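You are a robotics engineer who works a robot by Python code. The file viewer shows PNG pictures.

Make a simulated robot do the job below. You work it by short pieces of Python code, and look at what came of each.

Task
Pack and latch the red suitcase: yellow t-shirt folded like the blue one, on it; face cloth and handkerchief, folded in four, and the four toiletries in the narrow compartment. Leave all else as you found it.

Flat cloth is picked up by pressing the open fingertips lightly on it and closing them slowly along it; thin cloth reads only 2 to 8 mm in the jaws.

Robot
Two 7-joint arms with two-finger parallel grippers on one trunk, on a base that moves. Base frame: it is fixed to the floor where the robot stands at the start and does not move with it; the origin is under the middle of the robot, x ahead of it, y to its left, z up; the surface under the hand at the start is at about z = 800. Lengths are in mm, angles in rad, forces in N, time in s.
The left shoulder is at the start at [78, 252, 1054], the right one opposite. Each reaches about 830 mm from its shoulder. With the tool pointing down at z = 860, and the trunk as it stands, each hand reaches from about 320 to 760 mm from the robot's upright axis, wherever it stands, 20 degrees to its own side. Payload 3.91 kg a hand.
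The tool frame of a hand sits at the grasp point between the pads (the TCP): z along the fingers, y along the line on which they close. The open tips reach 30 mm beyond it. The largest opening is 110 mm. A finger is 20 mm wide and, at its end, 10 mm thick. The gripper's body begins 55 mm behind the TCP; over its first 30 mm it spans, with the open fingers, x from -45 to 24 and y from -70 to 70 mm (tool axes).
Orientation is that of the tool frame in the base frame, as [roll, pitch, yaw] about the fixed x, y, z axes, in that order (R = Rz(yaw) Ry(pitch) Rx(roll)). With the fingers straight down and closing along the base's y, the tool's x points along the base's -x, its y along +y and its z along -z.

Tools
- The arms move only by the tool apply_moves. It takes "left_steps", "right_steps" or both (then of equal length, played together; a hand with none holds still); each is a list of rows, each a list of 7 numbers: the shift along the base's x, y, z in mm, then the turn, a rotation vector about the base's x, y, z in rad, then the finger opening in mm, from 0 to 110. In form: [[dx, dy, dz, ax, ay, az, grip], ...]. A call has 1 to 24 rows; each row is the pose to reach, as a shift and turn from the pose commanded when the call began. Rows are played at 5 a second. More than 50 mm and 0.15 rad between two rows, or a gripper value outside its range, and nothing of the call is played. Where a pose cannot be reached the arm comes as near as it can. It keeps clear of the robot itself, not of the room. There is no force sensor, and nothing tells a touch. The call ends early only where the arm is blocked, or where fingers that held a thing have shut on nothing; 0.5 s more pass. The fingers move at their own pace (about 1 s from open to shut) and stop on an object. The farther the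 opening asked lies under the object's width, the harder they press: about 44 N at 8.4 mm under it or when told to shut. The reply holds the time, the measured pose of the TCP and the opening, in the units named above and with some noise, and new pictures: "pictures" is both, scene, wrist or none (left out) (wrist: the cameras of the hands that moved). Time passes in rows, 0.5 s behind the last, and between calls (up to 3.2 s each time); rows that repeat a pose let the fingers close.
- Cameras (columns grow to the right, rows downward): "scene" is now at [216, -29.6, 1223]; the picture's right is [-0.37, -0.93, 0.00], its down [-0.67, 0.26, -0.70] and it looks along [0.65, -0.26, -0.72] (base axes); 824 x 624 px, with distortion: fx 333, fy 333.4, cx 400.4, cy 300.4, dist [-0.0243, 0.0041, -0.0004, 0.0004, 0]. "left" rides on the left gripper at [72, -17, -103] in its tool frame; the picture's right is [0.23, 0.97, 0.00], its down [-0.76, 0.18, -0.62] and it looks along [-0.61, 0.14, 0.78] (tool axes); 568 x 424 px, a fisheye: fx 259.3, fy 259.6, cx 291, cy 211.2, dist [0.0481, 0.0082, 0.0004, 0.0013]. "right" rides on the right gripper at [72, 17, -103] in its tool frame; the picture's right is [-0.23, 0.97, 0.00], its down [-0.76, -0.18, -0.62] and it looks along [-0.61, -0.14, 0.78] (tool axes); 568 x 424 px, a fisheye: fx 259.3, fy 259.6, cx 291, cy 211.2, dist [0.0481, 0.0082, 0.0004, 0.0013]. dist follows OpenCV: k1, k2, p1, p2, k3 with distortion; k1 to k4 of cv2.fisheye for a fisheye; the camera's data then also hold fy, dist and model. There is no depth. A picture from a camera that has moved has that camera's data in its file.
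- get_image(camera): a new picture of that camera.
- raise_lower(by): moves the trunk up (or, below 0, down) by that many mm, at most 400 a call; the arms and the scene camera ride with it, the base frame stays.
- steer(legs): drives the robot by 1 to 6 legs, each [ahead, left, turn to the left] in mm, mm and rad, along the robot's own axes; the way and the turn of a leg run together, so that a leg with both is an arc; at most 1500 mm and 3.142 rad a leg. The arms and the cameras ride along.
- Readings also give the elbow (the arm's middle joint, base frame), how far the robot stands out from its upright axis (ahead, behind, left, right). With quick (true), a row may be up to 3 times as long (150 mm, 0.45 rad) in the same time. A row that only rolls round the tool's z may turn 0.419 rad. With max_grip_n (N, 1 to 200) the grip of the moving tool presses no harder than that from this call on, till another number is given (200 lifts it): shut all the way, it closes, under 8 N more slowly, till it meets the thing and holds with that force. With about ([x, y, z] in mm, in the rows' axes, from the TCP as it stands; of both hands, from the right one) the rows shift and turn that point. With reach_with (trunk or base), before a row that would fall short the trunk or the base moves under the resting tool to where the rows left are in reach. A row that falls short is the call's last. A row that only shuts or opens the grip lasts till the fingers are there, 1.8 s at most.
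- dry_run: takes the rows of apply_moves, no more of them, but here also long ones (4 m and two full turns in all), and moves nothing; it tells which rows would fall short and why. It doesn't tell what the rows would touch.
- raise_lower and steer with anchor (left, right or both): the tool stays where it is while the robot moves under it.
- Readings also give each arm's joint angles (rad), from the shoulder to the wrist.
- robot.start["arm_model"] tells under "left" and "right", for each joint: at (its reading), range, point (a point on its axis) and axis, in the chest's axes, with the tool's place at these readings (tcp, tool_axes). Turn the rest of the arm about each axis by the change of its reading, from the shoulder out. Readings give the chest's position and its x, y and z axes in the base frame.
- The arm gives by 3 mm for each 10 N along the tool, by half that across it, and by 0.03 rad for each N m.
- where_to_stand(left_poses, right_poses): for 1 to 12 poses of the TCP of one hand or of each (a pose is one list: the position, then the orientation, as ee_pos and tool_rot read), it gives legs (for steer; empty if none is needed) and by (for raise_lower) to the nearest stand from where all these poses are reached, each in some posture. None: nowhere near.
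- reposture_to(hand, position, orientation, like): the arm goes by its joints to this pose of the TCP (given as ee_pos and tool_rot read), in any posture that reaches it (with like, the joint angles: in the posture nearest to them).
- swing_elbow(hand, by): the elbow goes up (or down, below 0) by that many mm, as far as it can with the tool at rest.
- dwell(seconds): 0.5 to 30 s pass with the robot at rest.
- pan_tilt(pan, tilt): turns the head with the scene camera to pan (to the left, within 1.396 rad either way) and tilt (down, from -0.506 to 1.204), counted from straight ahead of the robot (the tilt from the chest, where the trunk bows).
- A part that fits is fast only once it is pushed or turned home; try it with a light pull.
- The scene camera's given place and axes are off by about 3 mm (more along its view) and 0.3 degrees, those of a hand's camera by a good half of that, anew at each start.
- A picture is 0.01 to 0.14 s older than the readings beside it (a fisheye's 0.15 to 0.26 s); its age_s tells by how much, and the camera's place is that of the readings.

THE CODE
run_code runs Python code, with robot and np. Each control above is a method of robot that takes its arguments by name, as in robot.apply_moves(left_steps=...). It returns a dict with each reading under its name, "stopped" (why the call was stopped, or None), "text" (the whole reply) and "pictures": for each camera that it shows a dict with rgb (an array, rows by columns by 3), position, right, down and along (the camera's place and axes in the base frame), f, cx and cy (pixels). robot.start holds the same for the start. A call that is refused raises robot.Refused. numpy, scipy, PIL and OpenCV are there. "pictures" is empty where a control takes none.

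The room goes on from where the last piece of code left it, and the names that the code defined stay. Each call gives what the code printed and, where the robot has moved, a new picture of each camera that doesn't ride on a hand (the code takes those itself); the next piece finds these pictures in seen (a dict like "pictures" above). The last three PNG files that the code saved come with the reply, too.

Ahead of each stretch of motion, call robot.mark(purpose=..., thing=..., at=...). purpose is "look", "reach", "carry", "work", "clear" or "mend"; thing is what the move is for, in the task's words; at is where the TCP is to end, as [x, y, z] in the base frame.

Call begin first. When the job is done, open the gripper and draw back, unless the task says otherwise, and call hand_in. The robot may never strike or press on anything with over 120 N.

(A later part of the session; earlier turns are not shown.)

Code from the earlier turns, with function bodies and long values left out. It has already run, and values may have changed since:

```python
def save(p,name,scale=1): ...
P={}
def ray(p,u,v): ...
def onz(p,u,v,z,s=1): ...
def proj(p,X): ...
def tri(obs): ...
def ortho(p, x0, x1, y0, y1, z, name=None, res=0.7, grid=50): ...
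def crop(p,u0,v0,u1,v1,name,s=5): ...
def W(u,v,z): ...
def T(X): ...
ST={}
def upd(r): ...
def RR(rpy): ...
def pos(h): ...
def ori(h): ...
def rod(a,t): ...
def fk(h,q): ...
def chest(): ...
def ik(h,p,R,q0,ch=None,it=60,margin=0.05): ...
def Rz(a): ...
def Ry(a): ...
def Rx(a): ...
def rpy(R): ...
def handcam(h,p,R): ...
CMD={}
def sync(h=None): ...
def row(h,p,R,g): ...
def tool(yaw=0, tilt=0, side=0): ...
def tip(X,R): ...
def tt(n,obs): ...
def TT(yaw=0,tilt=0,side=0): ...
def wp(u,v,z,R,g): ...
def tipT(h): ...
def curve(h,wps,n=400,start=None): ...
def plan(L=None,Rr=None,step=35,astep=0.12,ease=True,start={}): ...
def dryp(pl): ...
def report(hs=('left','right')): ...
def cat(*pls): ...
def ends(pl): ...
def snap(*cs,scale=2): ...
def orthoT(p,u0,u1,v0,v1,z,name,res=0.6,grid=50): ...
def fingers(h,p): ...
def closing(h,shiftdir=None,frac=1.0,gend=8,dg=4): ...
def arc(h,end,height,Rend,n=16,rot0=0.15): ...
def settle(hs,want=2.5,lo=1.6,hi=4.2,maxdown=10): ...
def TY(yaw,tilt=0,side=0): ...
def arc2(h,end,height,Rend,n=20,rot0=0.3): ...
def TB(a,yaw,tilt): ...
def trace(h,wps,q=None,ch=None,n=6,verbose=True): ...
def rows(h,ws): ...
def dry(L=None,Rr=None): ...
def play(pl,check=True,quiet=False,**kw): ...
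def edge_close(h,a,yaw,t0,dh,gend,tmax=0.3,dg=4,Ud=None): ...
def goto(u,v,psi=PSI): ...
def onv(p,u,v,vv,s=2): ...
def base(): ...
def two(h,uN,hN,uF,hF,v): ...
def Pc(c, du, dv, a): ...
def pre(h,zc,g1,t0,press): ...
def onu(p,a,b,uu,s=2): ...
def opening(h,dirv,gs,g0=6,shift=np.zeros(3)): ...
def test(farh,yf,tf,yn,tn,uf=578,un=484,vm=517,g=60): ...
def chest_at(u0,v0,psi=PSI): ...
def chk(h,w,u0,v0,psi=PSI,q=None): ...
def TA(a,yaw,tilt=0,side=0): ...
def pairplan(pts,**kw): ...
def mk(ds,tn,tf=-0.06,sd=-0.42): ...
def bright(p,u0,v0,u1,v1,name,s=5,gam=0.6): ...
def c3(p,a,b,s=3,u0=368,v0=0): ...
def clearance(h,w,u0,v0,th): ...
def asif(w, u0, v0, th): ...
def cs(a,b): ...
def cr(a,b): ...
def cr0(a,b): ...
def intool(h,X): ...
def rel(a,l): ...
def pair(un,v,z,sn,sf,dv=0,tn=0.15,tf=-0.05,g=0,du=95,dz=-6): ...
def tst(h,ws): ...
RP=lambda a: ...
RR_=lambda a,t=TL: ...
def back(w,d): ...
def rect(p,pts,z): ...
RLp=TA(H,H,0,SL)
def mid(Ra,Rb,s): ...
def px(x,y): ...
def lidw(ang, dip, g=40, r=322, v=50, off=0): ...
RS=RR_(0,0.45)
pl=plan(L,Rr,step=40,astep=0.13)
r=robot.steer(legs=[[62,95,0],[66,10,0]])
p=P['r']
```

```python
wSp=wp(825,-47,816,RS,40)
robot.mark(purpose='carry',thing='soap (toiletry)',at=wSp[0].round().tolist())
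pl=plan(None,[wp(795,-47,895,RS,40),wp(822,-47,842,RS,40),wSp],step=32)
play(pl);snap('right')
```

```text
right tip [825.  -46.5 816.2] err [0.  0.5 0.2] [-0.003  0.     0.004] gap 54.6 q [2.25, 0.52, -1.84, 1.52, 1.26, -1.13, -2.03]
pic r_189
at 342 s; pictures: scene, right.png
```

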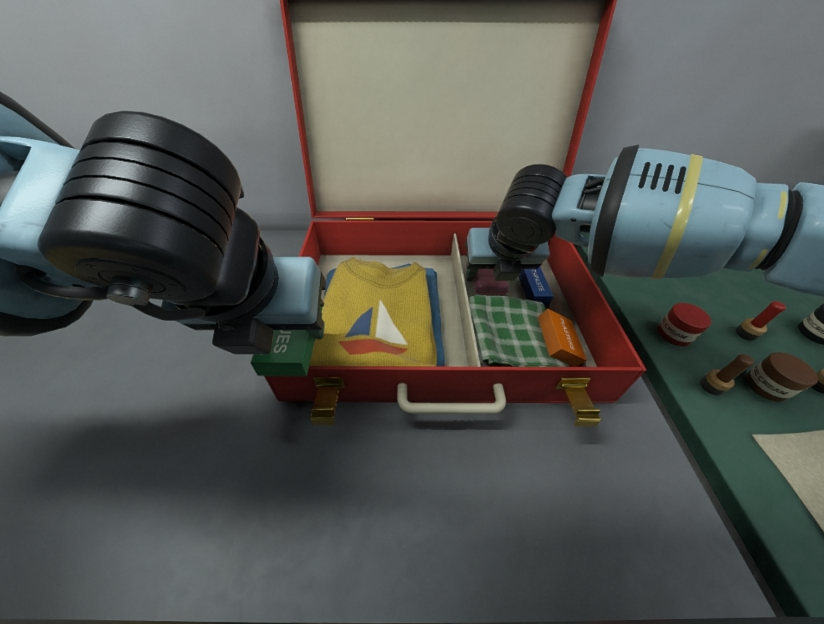

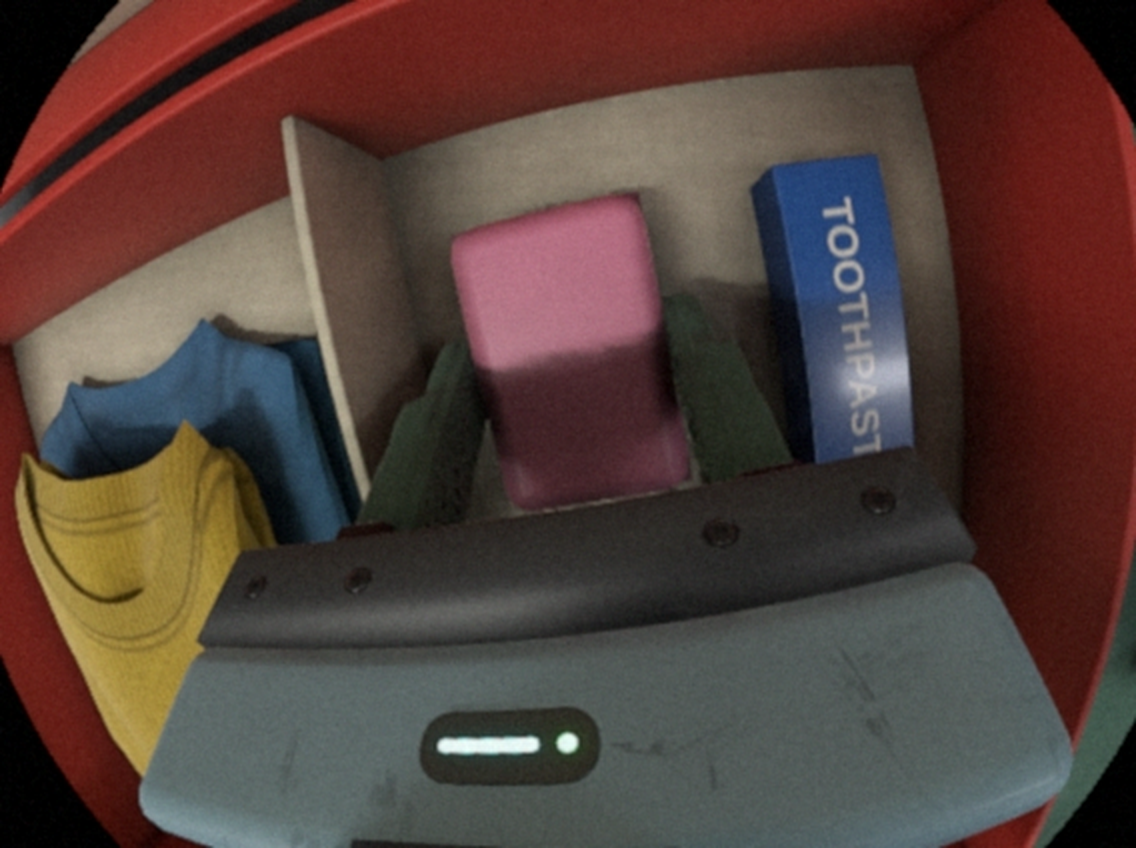

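```python
def segd(a,b,c,d,n=12):
    A=a+np.linspace(0,1,n)[:,None]*(b-a);B=c+np.linspace(0,1,n)[:,None]*(d-c);return np.linalg.norm(A[:,None]-B[None],axis=2).min()
def armgap(pl,verbose=True):
    q={h:np.array(ST[h+'_joint angles']) for h in('left','right')};n=len(next(iter(pl.values())));out=[]
    for i in range(n):
        S={}
        for h in q:
            w=pl[h][i] if h in pl else CMD[h];q[h],e,a,pts=ik(h,w[0],w[1],q[h]);c=w[0]-110*w[1][:,2]
            S[h]=[(pts[3],pts[5]),(pts[5],w[0]+30*w[1][:,2]),(c,c+95*w[1][:,0])];S[h+'e']=pts[3]
        d=min(segd(*a,*b) for a in S['left'] for b in S['right']);out.append(d)
        if verbose: print(i,[T((pl[h][i] if h in pl else CMD[h])[0]+30*(pl[h][i] if h in pl else CMD[h])[1][:,2]).round().tolist() for h in q],round(d),T(S['lefte']).round(),T(S['righte']).round())
    return min(out)
RD=lambda dip: RR_(0,np.radians(90-dip))
wrel=wp(825,-47,815.3,RS,68)
hTab=wp(915,50,1232,RD(20),80)
Rr=[wp(803,-47,875,RS,68),wp(815,-35,1010,RD(48),74),wp(865,15,1160,RD(28),80),hTab,hTab]
L=[CMD['left'],wp(612,230,934,RLp,36),wp(655,170,915,RLp,36),wp(676,50,897,RLp,36),wp(680,-42,880,RLp,36)]
pl=plan(L,Rr,step=45,astep=0.13,start={'right':wrel})
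pl=cat({'left':[CMD['left']],'right':[wrel]},pl)
print(dryp(pl));armgap(pl)
```

```text
every row is in reach
0 [[608.0, 235.0, 935.0], [825.0, -47.0, 815.0]] 310 [ 508.  544. 1118.] [ 537. -280. 1075.]
1 [[608.0, 235.0, 935.0], [811.0, -48.0, 835.0]] 302 [ 508.  544. 1118.] [ 531. -290. 1087.]
2 [[608.0, 235.0, 935.0], [803.0, -47.0, 879.0]] 291 [ 508.  544. 1118.] [ 525. -295. 1108.]
3 [[609.0, 234.0, 935.0], [807.0, -44.0, 924.0]] 283 [ 508.  542. 1118.] [ 518. -300. 1127.]
4 [[610.0, 232.0, 934.0], [811.0, -40.0, 970.0]] 278 [ 510.  540. 1118.] [ 512. -301. 1146.]
5 [[612.0, 230.0, 934.0], [816.0, -34.0, 1014.0]] 273 [ 511.  538. 1118.] [ 507. -298. 1163.]
6 [[622.0, 220.0, 930.0], [826.0, -23.0, 1060.0]] 259 [ 518.  528. 1116.] [ 506. -288. 1179.]
7 [[636.0, 204.0, 925.0], [840.0, -8.0, 1101.0]] 241 [ 527.  512. 1114.] [ 508. -272. 1193.]
8 [[650.0, 183.0, 918.0], [856.0, 8.0, 1142.0]] 224 [ 537.  490. 1111.] [ 510. -252. 1205.]
9 [[660.0, 150.0, 911.0], [877.0, 24.0, 1180.0]] 215 [ 550.  457. 1108.] [ 513. -228. 1214.]
10 [[668.0, 107.0, 905.0], [899.0, 40.0, 1211.0]] 219 [ 560.  415. 1106.] [ 517. -199. 1220.]
11 [[674.0, 64.0, 899.0], [913.0, 49.0, 1230.0]] 210 [ 564.  372. 1102.] [ 520. -180. 1222.]
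12 [[679.0, 20.0, 892.0], [915.0, 50.0, 1232.0]] 194 [ 563.  327. 1097.] [ 520. -179. 1222.]
13 [[680.0, -23.0, 884.0], [915.0, 50.0, 1232.0]] 183 [ 556.  284. 1091.] [ 520. -179. 1222.]
14 [[680.0, -42.0, 880.0], [915.0, 50.0, 1232.0]] 180 [ 550.  264. 1088.] [ 520. -179. 1222.]
at 342 s; pictures: scene
```

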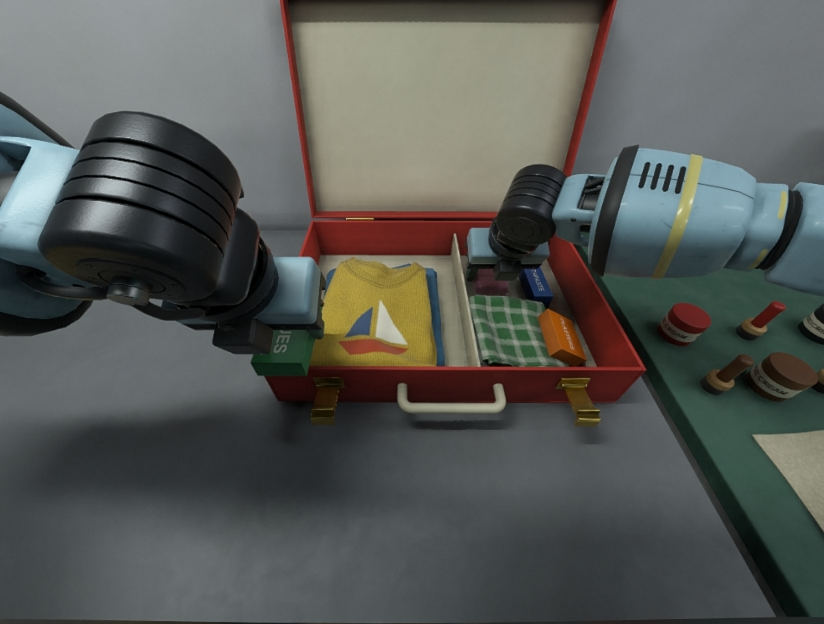

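```python
robot.mark(purpose='clear',thing='soap (toiletry)',at=Rr[0][0].round().tolist())
play({'right':[(CMD['right'][0],CMD['right'][1],68)]},check=False)
robot.mark(purpose='carry',thing='tissues (toiletry); right hand rises to the suitcase lid',at=wp(680,-42,835,RLp,36)[0].round().tolist())
pl=plan(L,Rr,step=45,astep=0.13)
play(pl);snap('left','right')
```

```text
right tip [825.1 -47.4 816.7] err [ 0.1 -0.4  0.7] [-0.003  0.     0.004] gap 68.5 q [2.25, 0.52, -1.84, 1.52, 1.26, -1.13, -2.03]
left tip [680.7 -41.8 880.3] err [0.7 0.2 0.3] [-0.001  0.001  0.   ] gap 50.4 q [2.25, -0.21, -1.6, 1.33, -1.88, 1.53, 1.55]
right tip [ 914.8   49.9 1232.4] err [-0.3 -0.1  0.3] [-0.003 -0.002  0.001] gap 80.4 q [2.68, 0.21, -1.66, 1.15, 1.01, -1.12, -2.04]
pic l_190
pic r_191
at 346 s; pictures: scene, left.png, right.png
```

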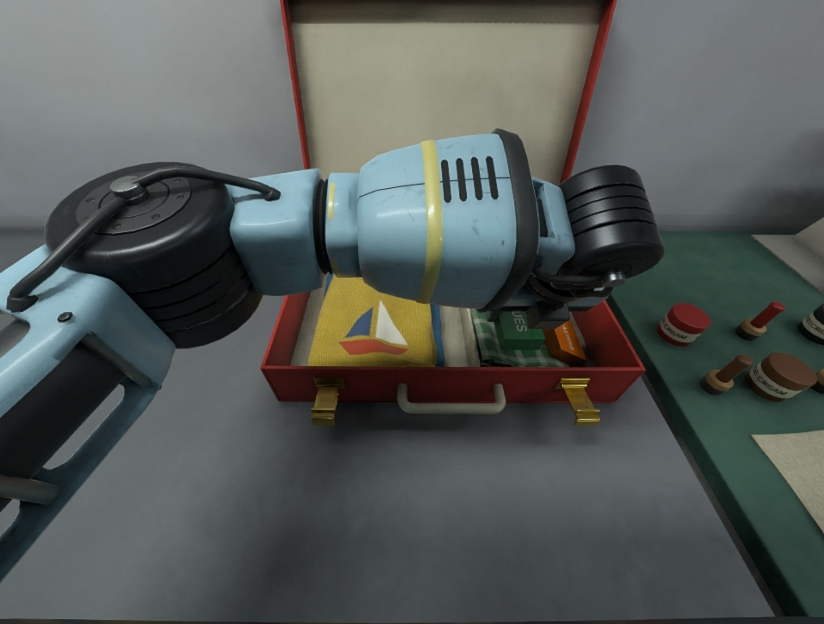

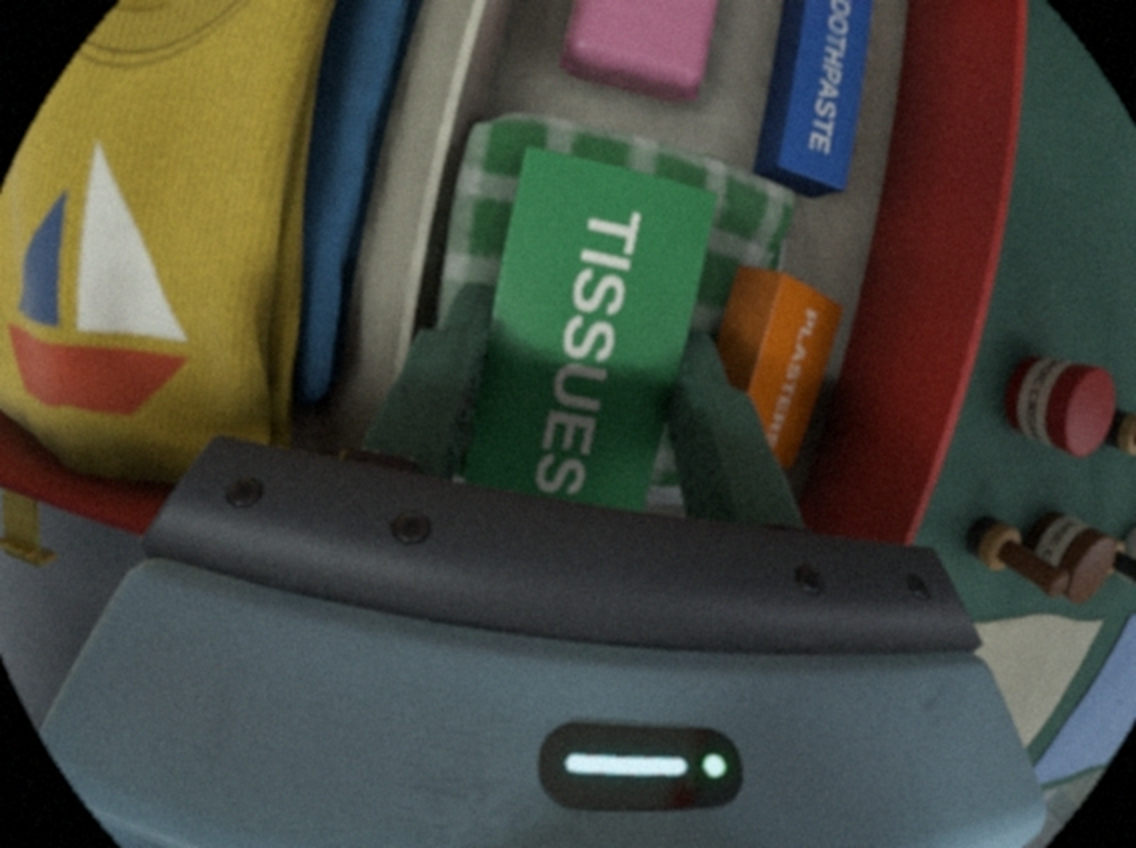

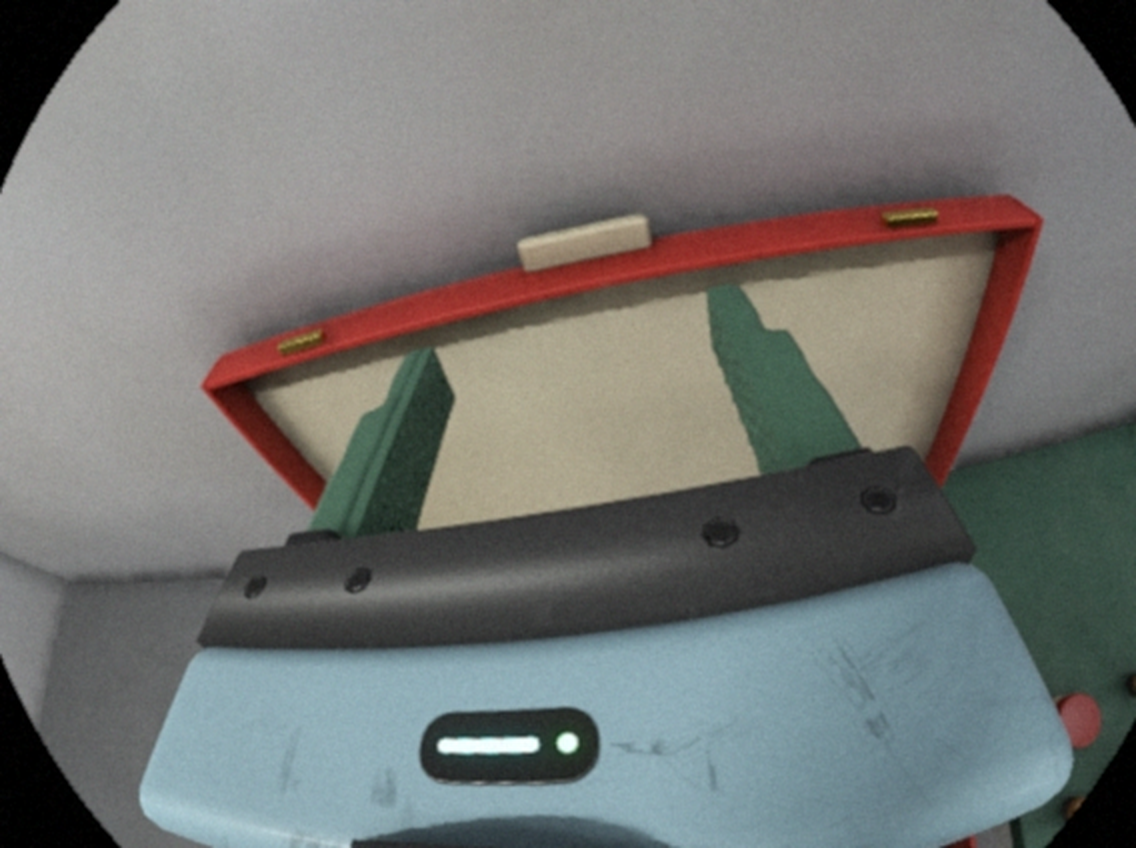

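```python
p=P['l'];P['tab1']=P['r']
for nm,(x,y,z) in dict(pl_bl=(738,268,822),pl_top=(780,270,845),pl_tr=(840,303,830),div1=(470,30,860),div2=(410,330,860),cl_far=(520,117,828),cl_left=(445,275,828),soap=(630,88,812)).items():
    print(nm,T(onz(p,x,y,z,2)))
tt('plaster_top',[(P['l'],780,270,2),(P['l_180'],631,167,2),(P['r_186'],470,131,2)])
tt('plaster_bl',[(P['l'],738,268,2),(P['l_180'],597,169,2)])
tt('plaster_tr',[(P['l'],840,303,2),(P['l_180'],718,212,2),(P['r_186'],573,130,2)])
bright(P['r'],240,90,350,150,'a.png',10,0.8)
```

```text
pl_bl [ 719.1 -105.8  822. ]
pl_top [ 720.1 -114.   845. ]
pl_tr [ 716.8 -153.5  830. ]
div1 [773.9  14.5 860. ]
div2 [671.  13. 860.]
cl_far [756.4  -5.7 828. ]
cl_left [690.4   9.9 828. ]
soap [785.2 -46.1 812. ]
plaster_top [ 716.9 -110.3  851.6] [2.2, 1.4, 3.3]
plaster_bl [ 717.6 -100.8  835.3] [0.2, 0.2]
plaster_tr [ 714.9 -155.7  824.6] [2.7, 1.4, 4.1]
at 346 s; pictures: a.png
```

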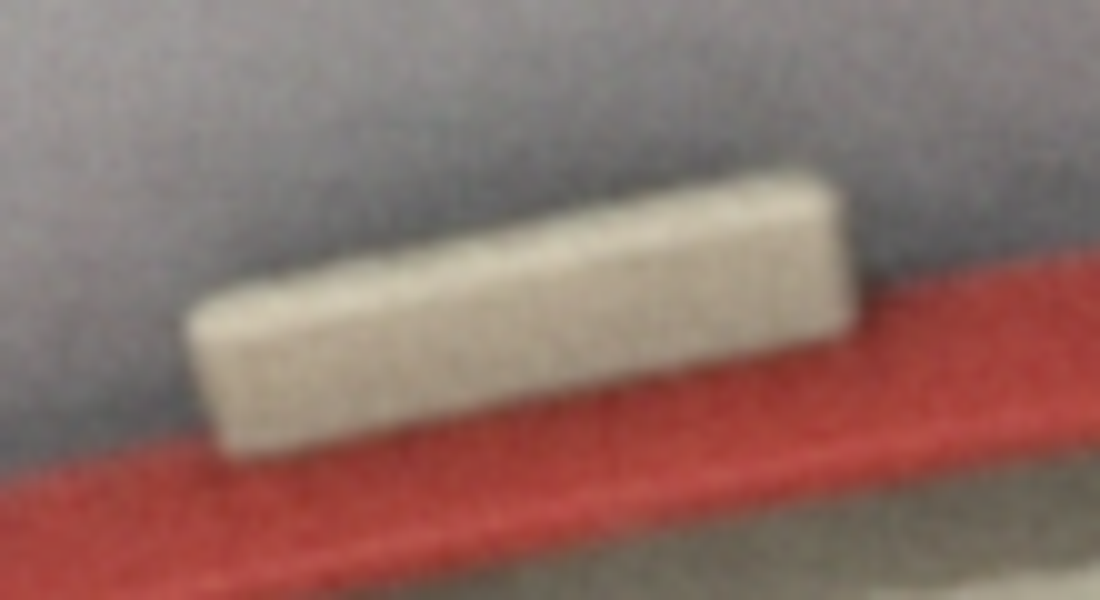

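```python
wTp=wp(686,-44,839,RLp,36)
play(plan([wp(685,-44,852,RLp,36),wTp],None,step=20));snap('left')
```

```text
left tip [686.2 -44.2 840.3] err [ 0.2 -0.2  1.3] [-0.    -0.001 -0.   ] gap 50.4 q [2.18, -0.23, -1.66, 1.3, -1.93, 1.48, 1.56]
pic l_192
at 348 s; pictures: scene, left.png
```

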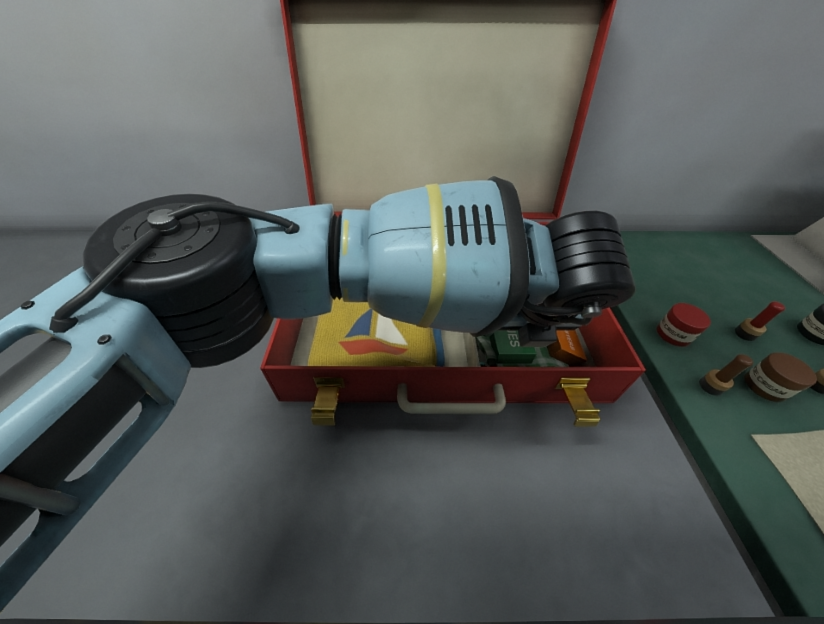

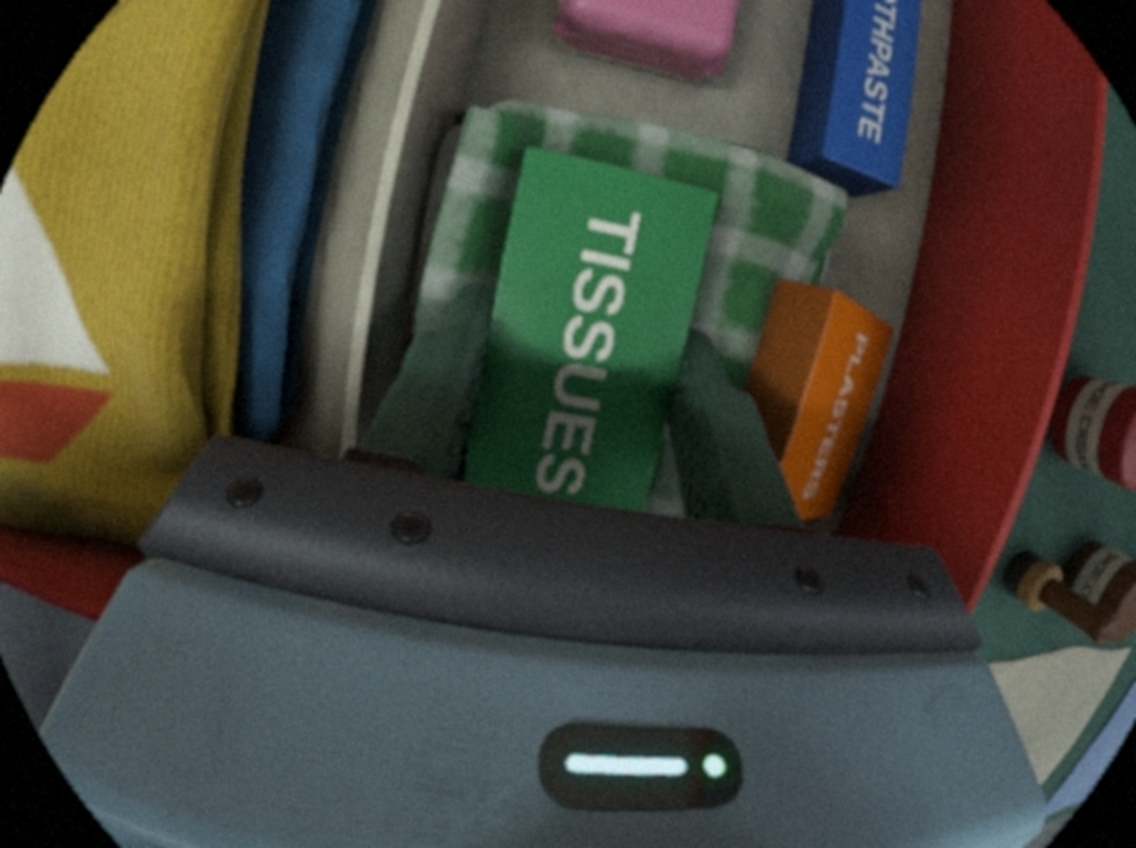

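```python
robot.mark(purpose='clear',thing='tissues (toiletry)',at=wp(600,400,950,RLp,61)[0].round().tolist())
play({'left':[(CMD['left'][0],CMD['left'][1],62)]},check=False);snap('left')
bright(P['haspR_b'],495,170,568,300,'a.png',8,0.7)
bright(P['sc_near'],545,365,615,440,'b.png',12,0.7)
```

```text
left tip [686.3 -43.3 839.5] err [0.2 0.7 0.5] [-0.    -0.001 -0.   ] gap 62.4 q [2.18, -0.22, -1.66, 1.3, -1.93, 1.48, 1.56]
pic l_193
at 354 s; pictures: scene, left.png, a.png, b.png
```

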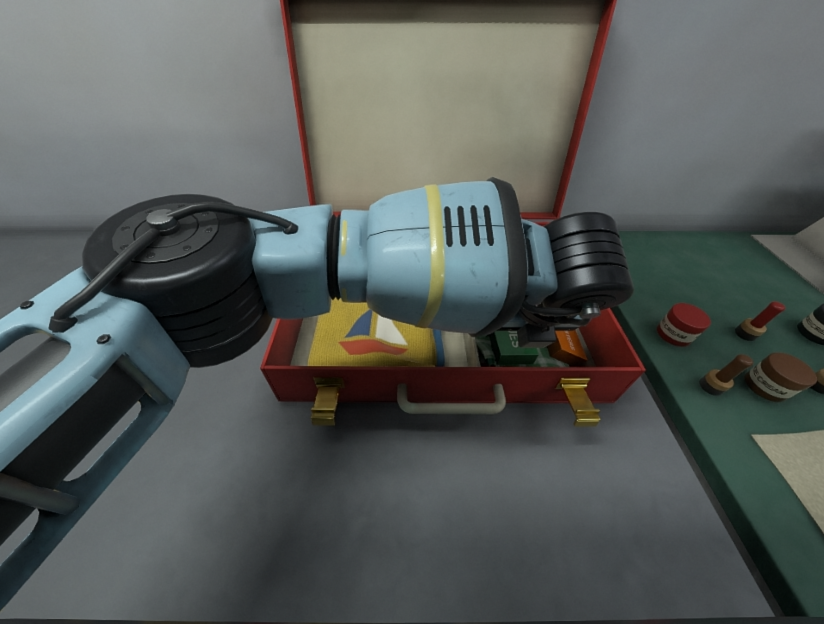

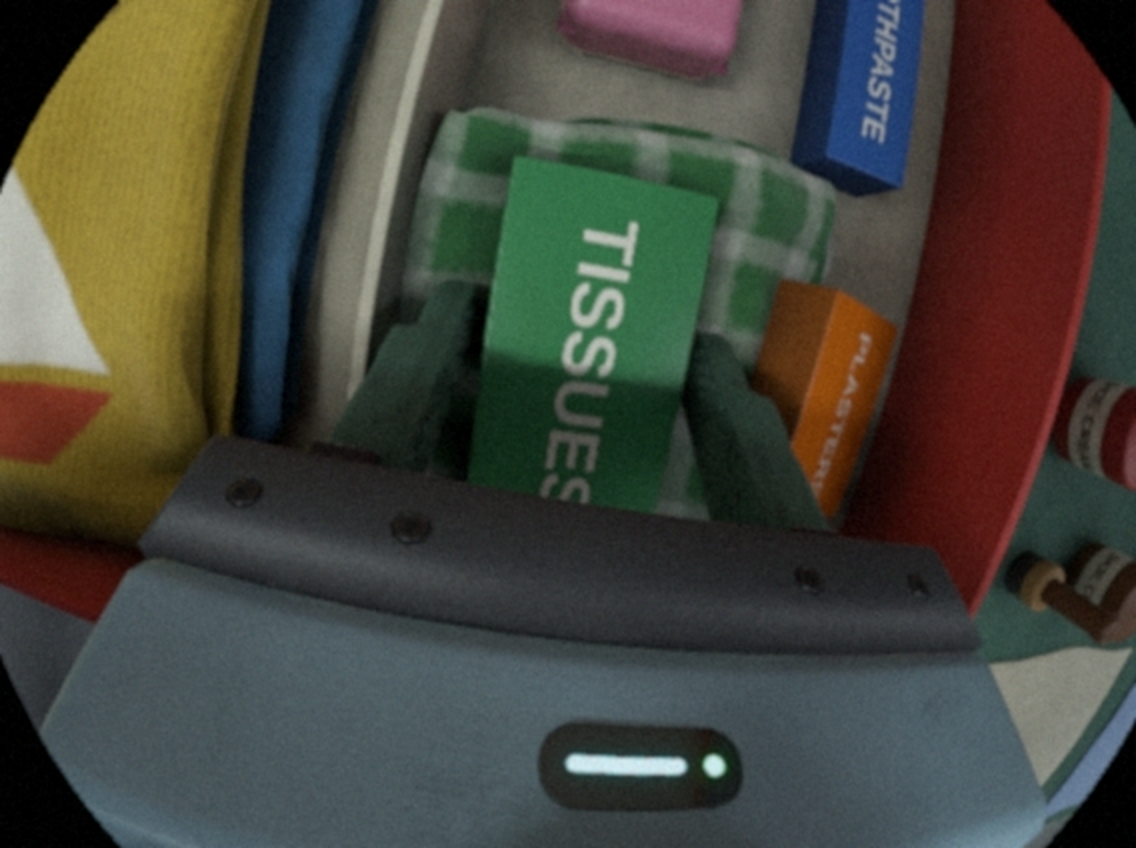

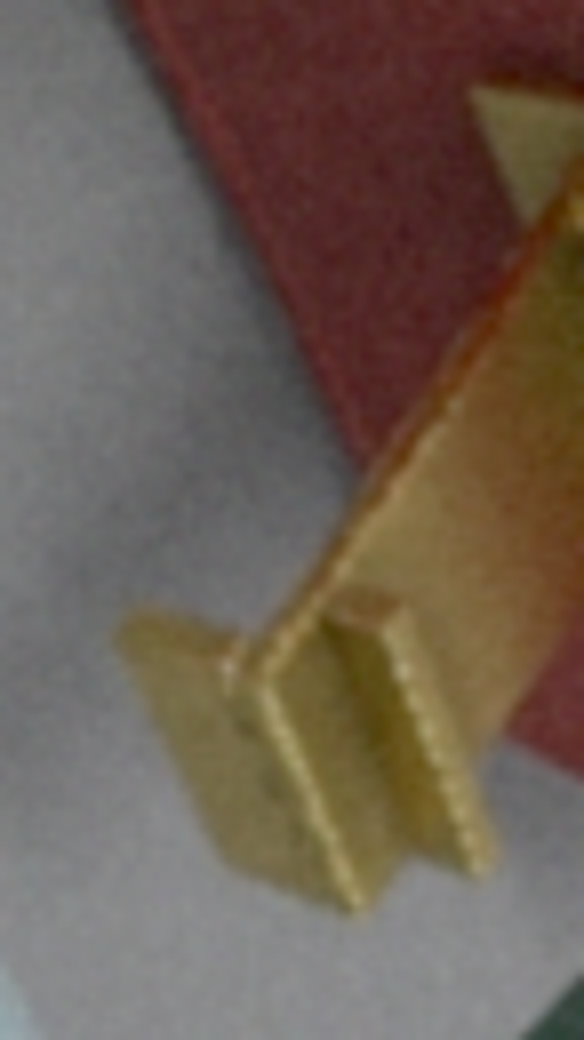

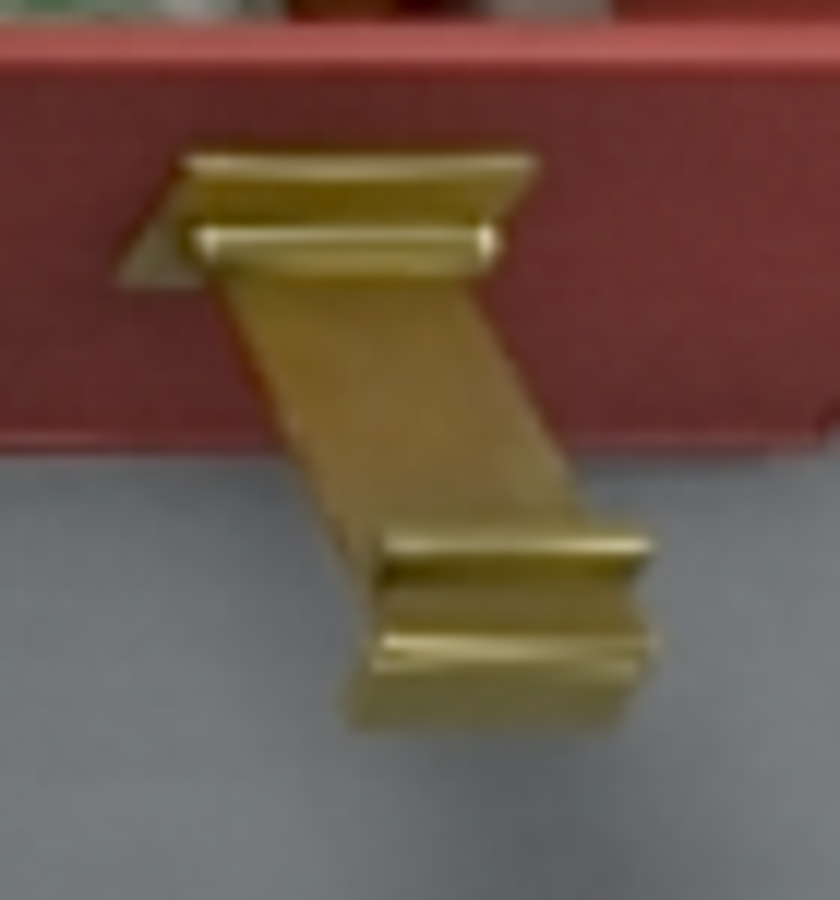

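```python
def cp(p,o,s,x,y): return (p,o[0]+x/s-.5,o[1]+y/s-.5)
A=lambda x,y: cp(P['haspR_a'],(440,120),7,x,y)
B=lambda x,y: cp(P['haspR_b'],(495,170),8,x,y)
C=lambda x,y: cp(P['sc_near'],(545,365),12,x,y)
for nm,obs in dict(endL=[A(235,537),B(265,680),C(378,643)],endR=[A(355,720),B(358,910),C(655,643)],hookL=[A(318,483),B(395,610),C(385,545)],hookR=[A(440,685),B(485,875),C(652,545)],lipL=[A(148,520),B(118,635),C(348,725)],lipR=[A(272,705),B(228,862),C(622,725)]).items():
    tt(nm+' 2',obs[:2]);tt(nm+' 3',obs)
tt('hingeL',[A(500,185),C(200,245)]);tt('hingeR',[A(630,428),C(497,245)])
tt('plateBL',[A(405,140),B(470,90),C(115,285)]);tt('plateTL',[A(565,133),C(187,162)]);tt('plateTR',[A(722,428),C(540,162)])
bright(P['haspL_b'],185,5,260,95,'a.png',10,0.7)
bright(P['sc_near'],295,365,365,440,'b.png',12,0.7)
bright(P['haspR_c'],485,225,545,285,'c.png',12,0.7)
```

```text
endL 2 [533.  -87.3 859.3] [0.3, 0.3]
endL 3 [534.4 -84.6 864.3] [3.4, 3.2, 6.4]
endR 2 [ 532.8 -111.2  859.2] [0.1, 0.1]
endR 3 [ 535.8 -112.1  860.4] [3.4, 3.2, 6.6]
hookL 2 [541.2 -87.1 863.5] [0.6, 0.6]
hookL 3 [545.  -89.2 862.7] [3.8, 2.4, 6.2]
hookR 2 [ 539.8 -111.2  865. ] [0.2, 0.2]
hookR 3 [ 543.9 -114.   864. ] [3.6, 2.9, 6.4]
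lipL 2 [530.4 -86.1 847.8] [0.1, 0.1]
lipL 3 [531.6 -83.6 853.4] [2.7, 3.6, 6.2]
lipR 2 [ 530.4 -111.4  847.3] [0.1, 0.1]
lipR 3 [ 532.9 -111.8  849.3] [3.1, 3.4, 6.5]
hingeL [ 665.1 -159.9  722.7] [0.3, 0.3]
hingeR [ 614.3 -152.9  803.8] [3.9, 3.9]
plateBL [592.4 -90.3 828.8] [4.1, 2.8, 5.7]
plateTL [ 652.2 -138.5  766. ] [0.5, 0.5]
plateTR [ 618.5 -154.6  816.2] [3.5, 3.5]
at 354 s; pictures: a.png, b.png, c.png
```

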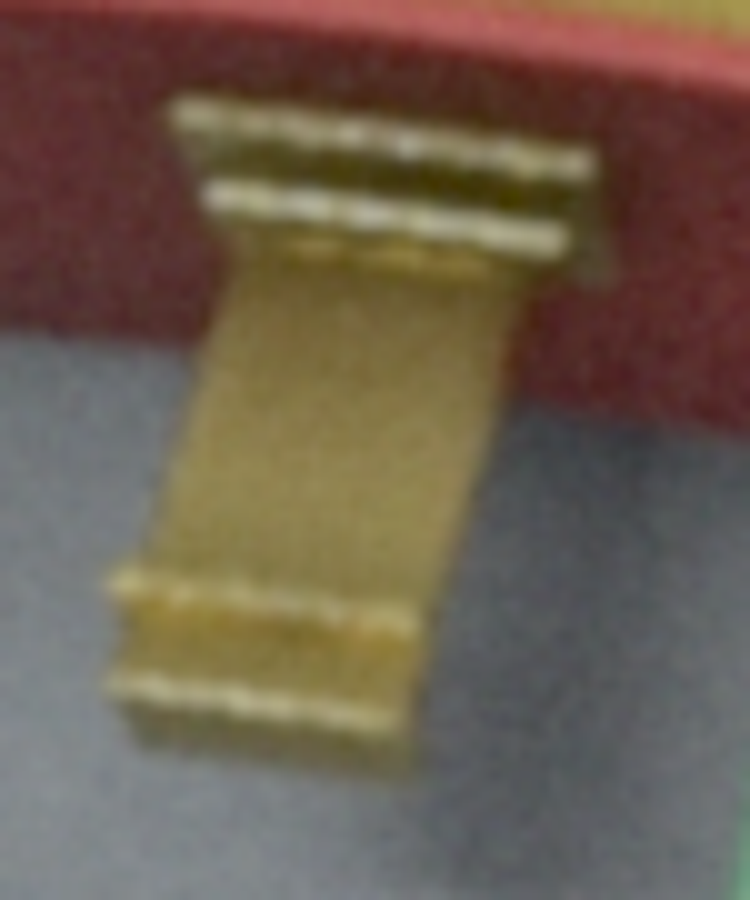

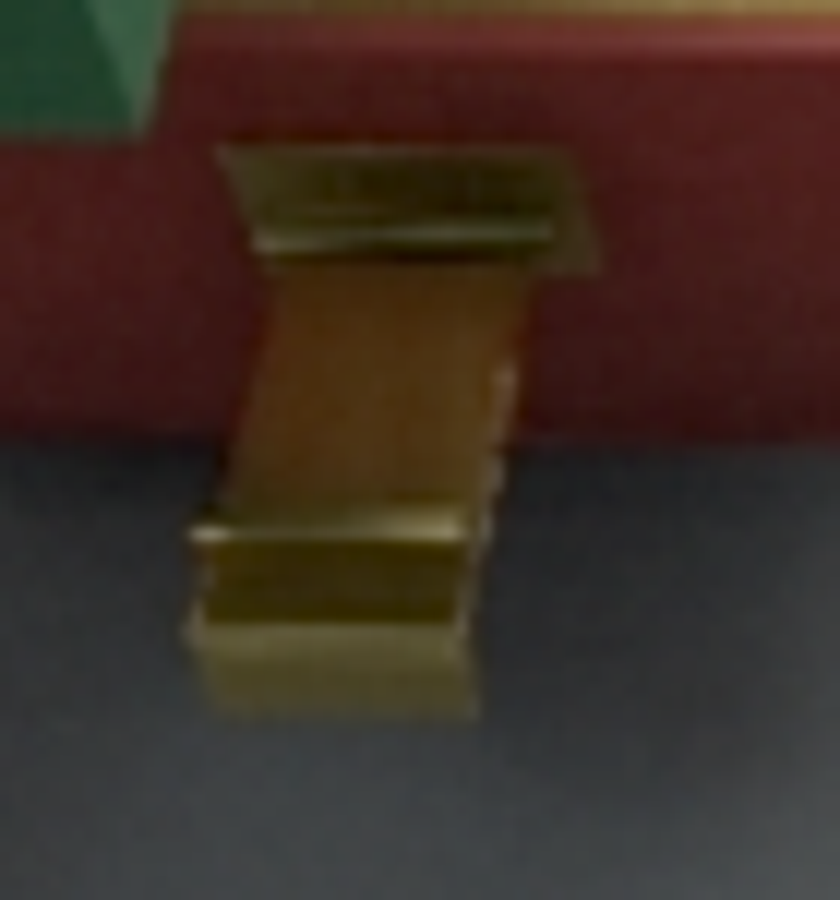

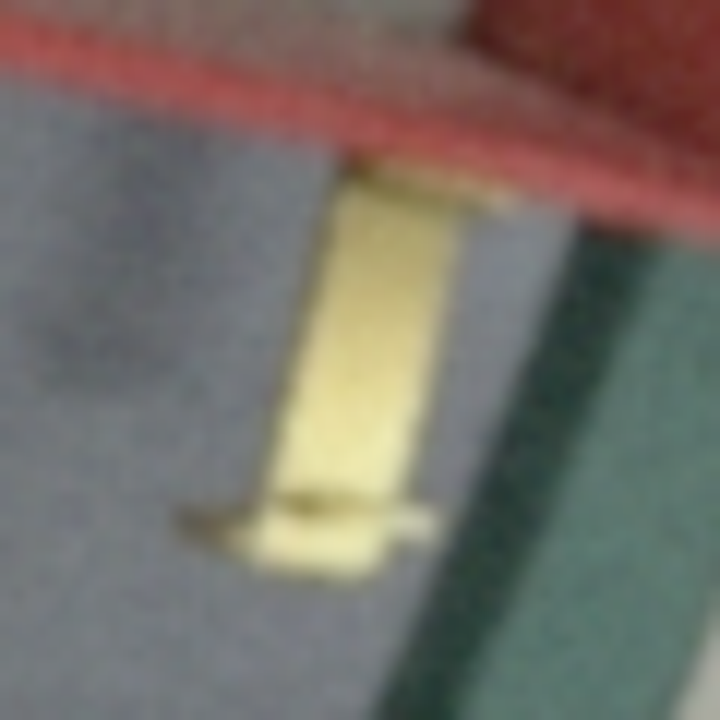

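```python
bright(P['sc_far'],445,285,505,345,'a.png',14,0.7)
bright(P['s3'],705,310,785,375,'b.png',12,0.7)
bright(P['haspL_b'],470,100,530,172,'c.png',12,0.7)
for k in ['sc_far','sc_near','s3','haspL_b','haspR_c','haspR_a']: print(k,T(P[k]['position']))
```

```text
sc_far [ 248.6    7.  1222.8]
sc_near [ 376.6  111.7 1222.9]
s3 [ 293.9  376.9 1223.7]
haspL_b [ 491.9  147.8 1085.4]
haspR_c [ 619.8  252.6 1085.7]
haspR_a [ 4.792e+02 -6.000e-01  1.006e+03]
at 354 s; pictures: a.png, b.png, c.png
```

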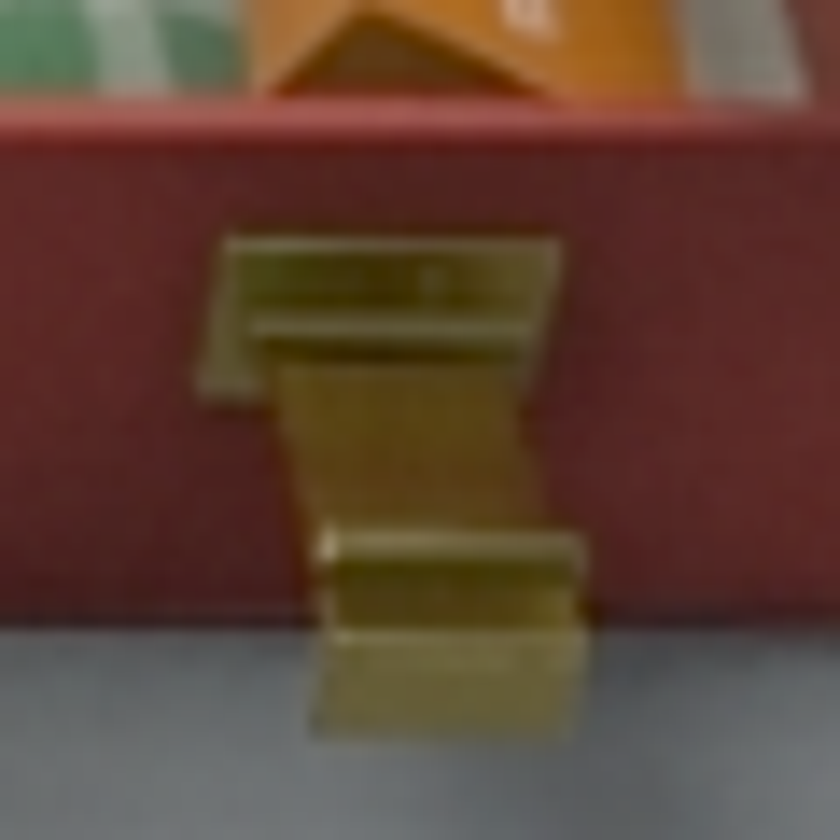

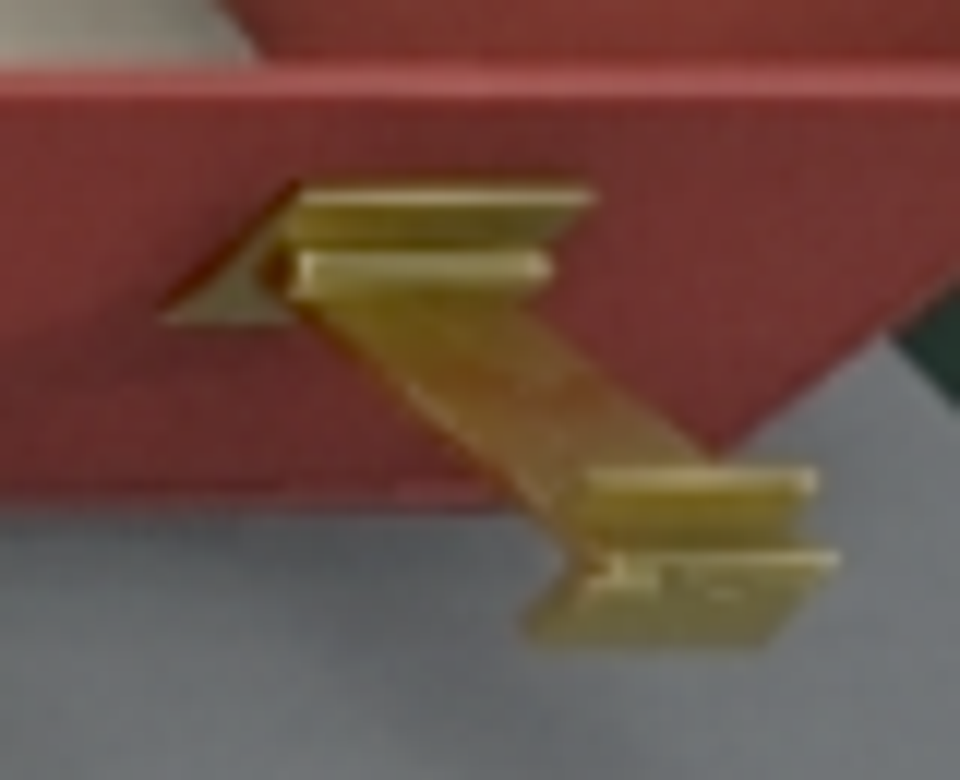

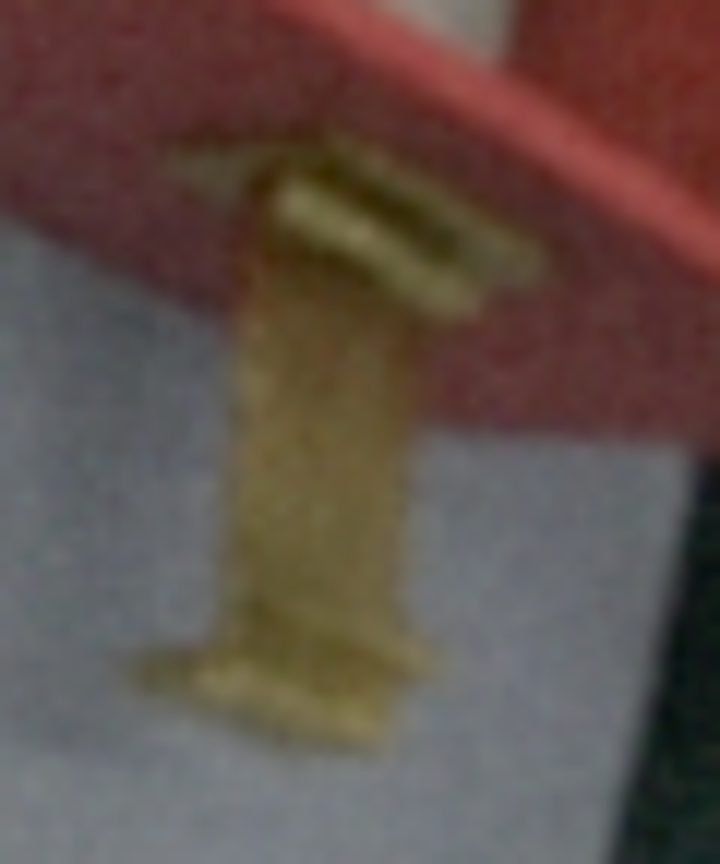

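```python
D=lambda x,y: cp(P['sc_far'],(445,285),14,x,y)
E=lambda x,y: cp(P['s3'],(705,310),12,x,y)
for nm,o in dict(endL=[C(378,643),D(335,632),E(612,560)],endR=[C(655,643),D(585,632),E(838,558)],hookL=[C(385,545),D(322,540),E(590,478)],hookR=[C(652,545),D(585,545),E(815,478)],lipL=[C(348,728),D(315,738),E(535,645)],lipR=[C(622,728),D(572,738),E(765,645)],hingeL=[C(200,252),D(252,340),E(295,272)],hingeR=[C(497,252),D(532,340),E(550,270)],plTL=[C(187,160),D(225,240),E(303,195)],plTR=[C(540,160),D(562,243),E(597,195)],plBL=[C(115,285),D(197,400),E(162,320)]).items(): tt(nm,o)
F=lambda x,y: cp(P['tab1'],(240,90),10,x,y)
G=lambda x,y: cp(P['lidR2'],(440,10),6,x,y)
tt('tabTL',[F(190,325),G(315,848)]);tt('tabTR',[F(838,205),G(262,1098)])
p=P['tab1'];print(T(p['position']))
tt('cornerL',[(p,205,386,2),(P['lidR'],975,296,2)])
for nm,(x,y) in dict(tl=(190,325),tr=(838,205),bl=(235,460),br=(857,325),tl_back=(205,297),tr_back=(800,172)).items():
    print(nm,[onu(p,(240+x/10)*2-.5,(90+y/10)*2-.5,uu) for uu in (975,985,995)])
```

```text
endL [540.5 -86.2 866.7] [1.2, 1.0, 1.1]
endR [ 540.  -111.   867.5] [0.6, 0.9, 1.2]
hookL [547.7 -85.9 871.9] [0.3, 0.6, 0.9]
hookR [ 547.9 -112.   871.2] [0.4, 0.8, 1.1]
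lipL [538.  -86.4 853.6] [0.3, 1.1, 1.2]
lipR [ 537.6 -112.2  854.1] [0.1, 1.1, 1.2]
hingeL [584.3 -84.8 861.9] [0.5, 0.9, 1.2]
hingeR [ 583.4 -114.2  863.1] [0.4, 1.0, 1.4]
plTL [588.4 -81.2 872.2] [0.3, 0.4, 0.5]
plTR [ 588.4 -116.8  871.9] [0.1, 0.6, 0.6]
plBL [588.5 -81.6 847.9] [0.2, 0.9, 1.0]
tabTL [ 998.6   77.4 1204.3] [3.4, 3.4]
tabTR [ 995.6   19.9 1205.1] [2.9, 2.9]
[ 814.3   34.  1345.8]
cornerL [ 978.5  272.  1193.4] [0.6, 0.6]
tl [array([ 975. ,   73. , 1225.6]), array([ 985. ,   75.5, 1218.1]), array([ 995. ,   77.9, 1210.6])]
tr [array([ 975. ,   23. , 1223.7]), array([ 985. ,   22.3, 1216.1]), array([ 995. ,   21.6, 1208.5])]
bl [array([ 975. ,   73.7, 1211.3]), array([ 985. ,   76.2, 1202.9]), array([ 995. ,   78.7, 1194.6])]
br [array([ 975. ,   22.9, 1211.7]), array([ 985. ,   22.3, 1203.3]), array([ 995. ,   21.6, 1195. ])]
tl_back [array([ 975. ,   71.2, 1227.9]), array([ 985. ,   73.5, 1220.5]), array([ 995. ,   75.8, 1213.2])]
tr_back [array([ 975. ,   25.4, 1227.4]), array([ 985. ,   24.9, 1220.1]), array([ 995. ,   24.3, 1212.7])]
at 354 s; pictures: none, as the robot has not moved
```

```python
bright(P['tab1'],90,160,180,220,'a.png',12,0.8)
bright(P['tab1'],430,85,530,135,'b.png',12,0.8)
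bright(P['hingeR'],0,35,110,120,'c.png',10,0.7)
```

```text
at 354 s; pictures: a.png, b.png, c.png
```

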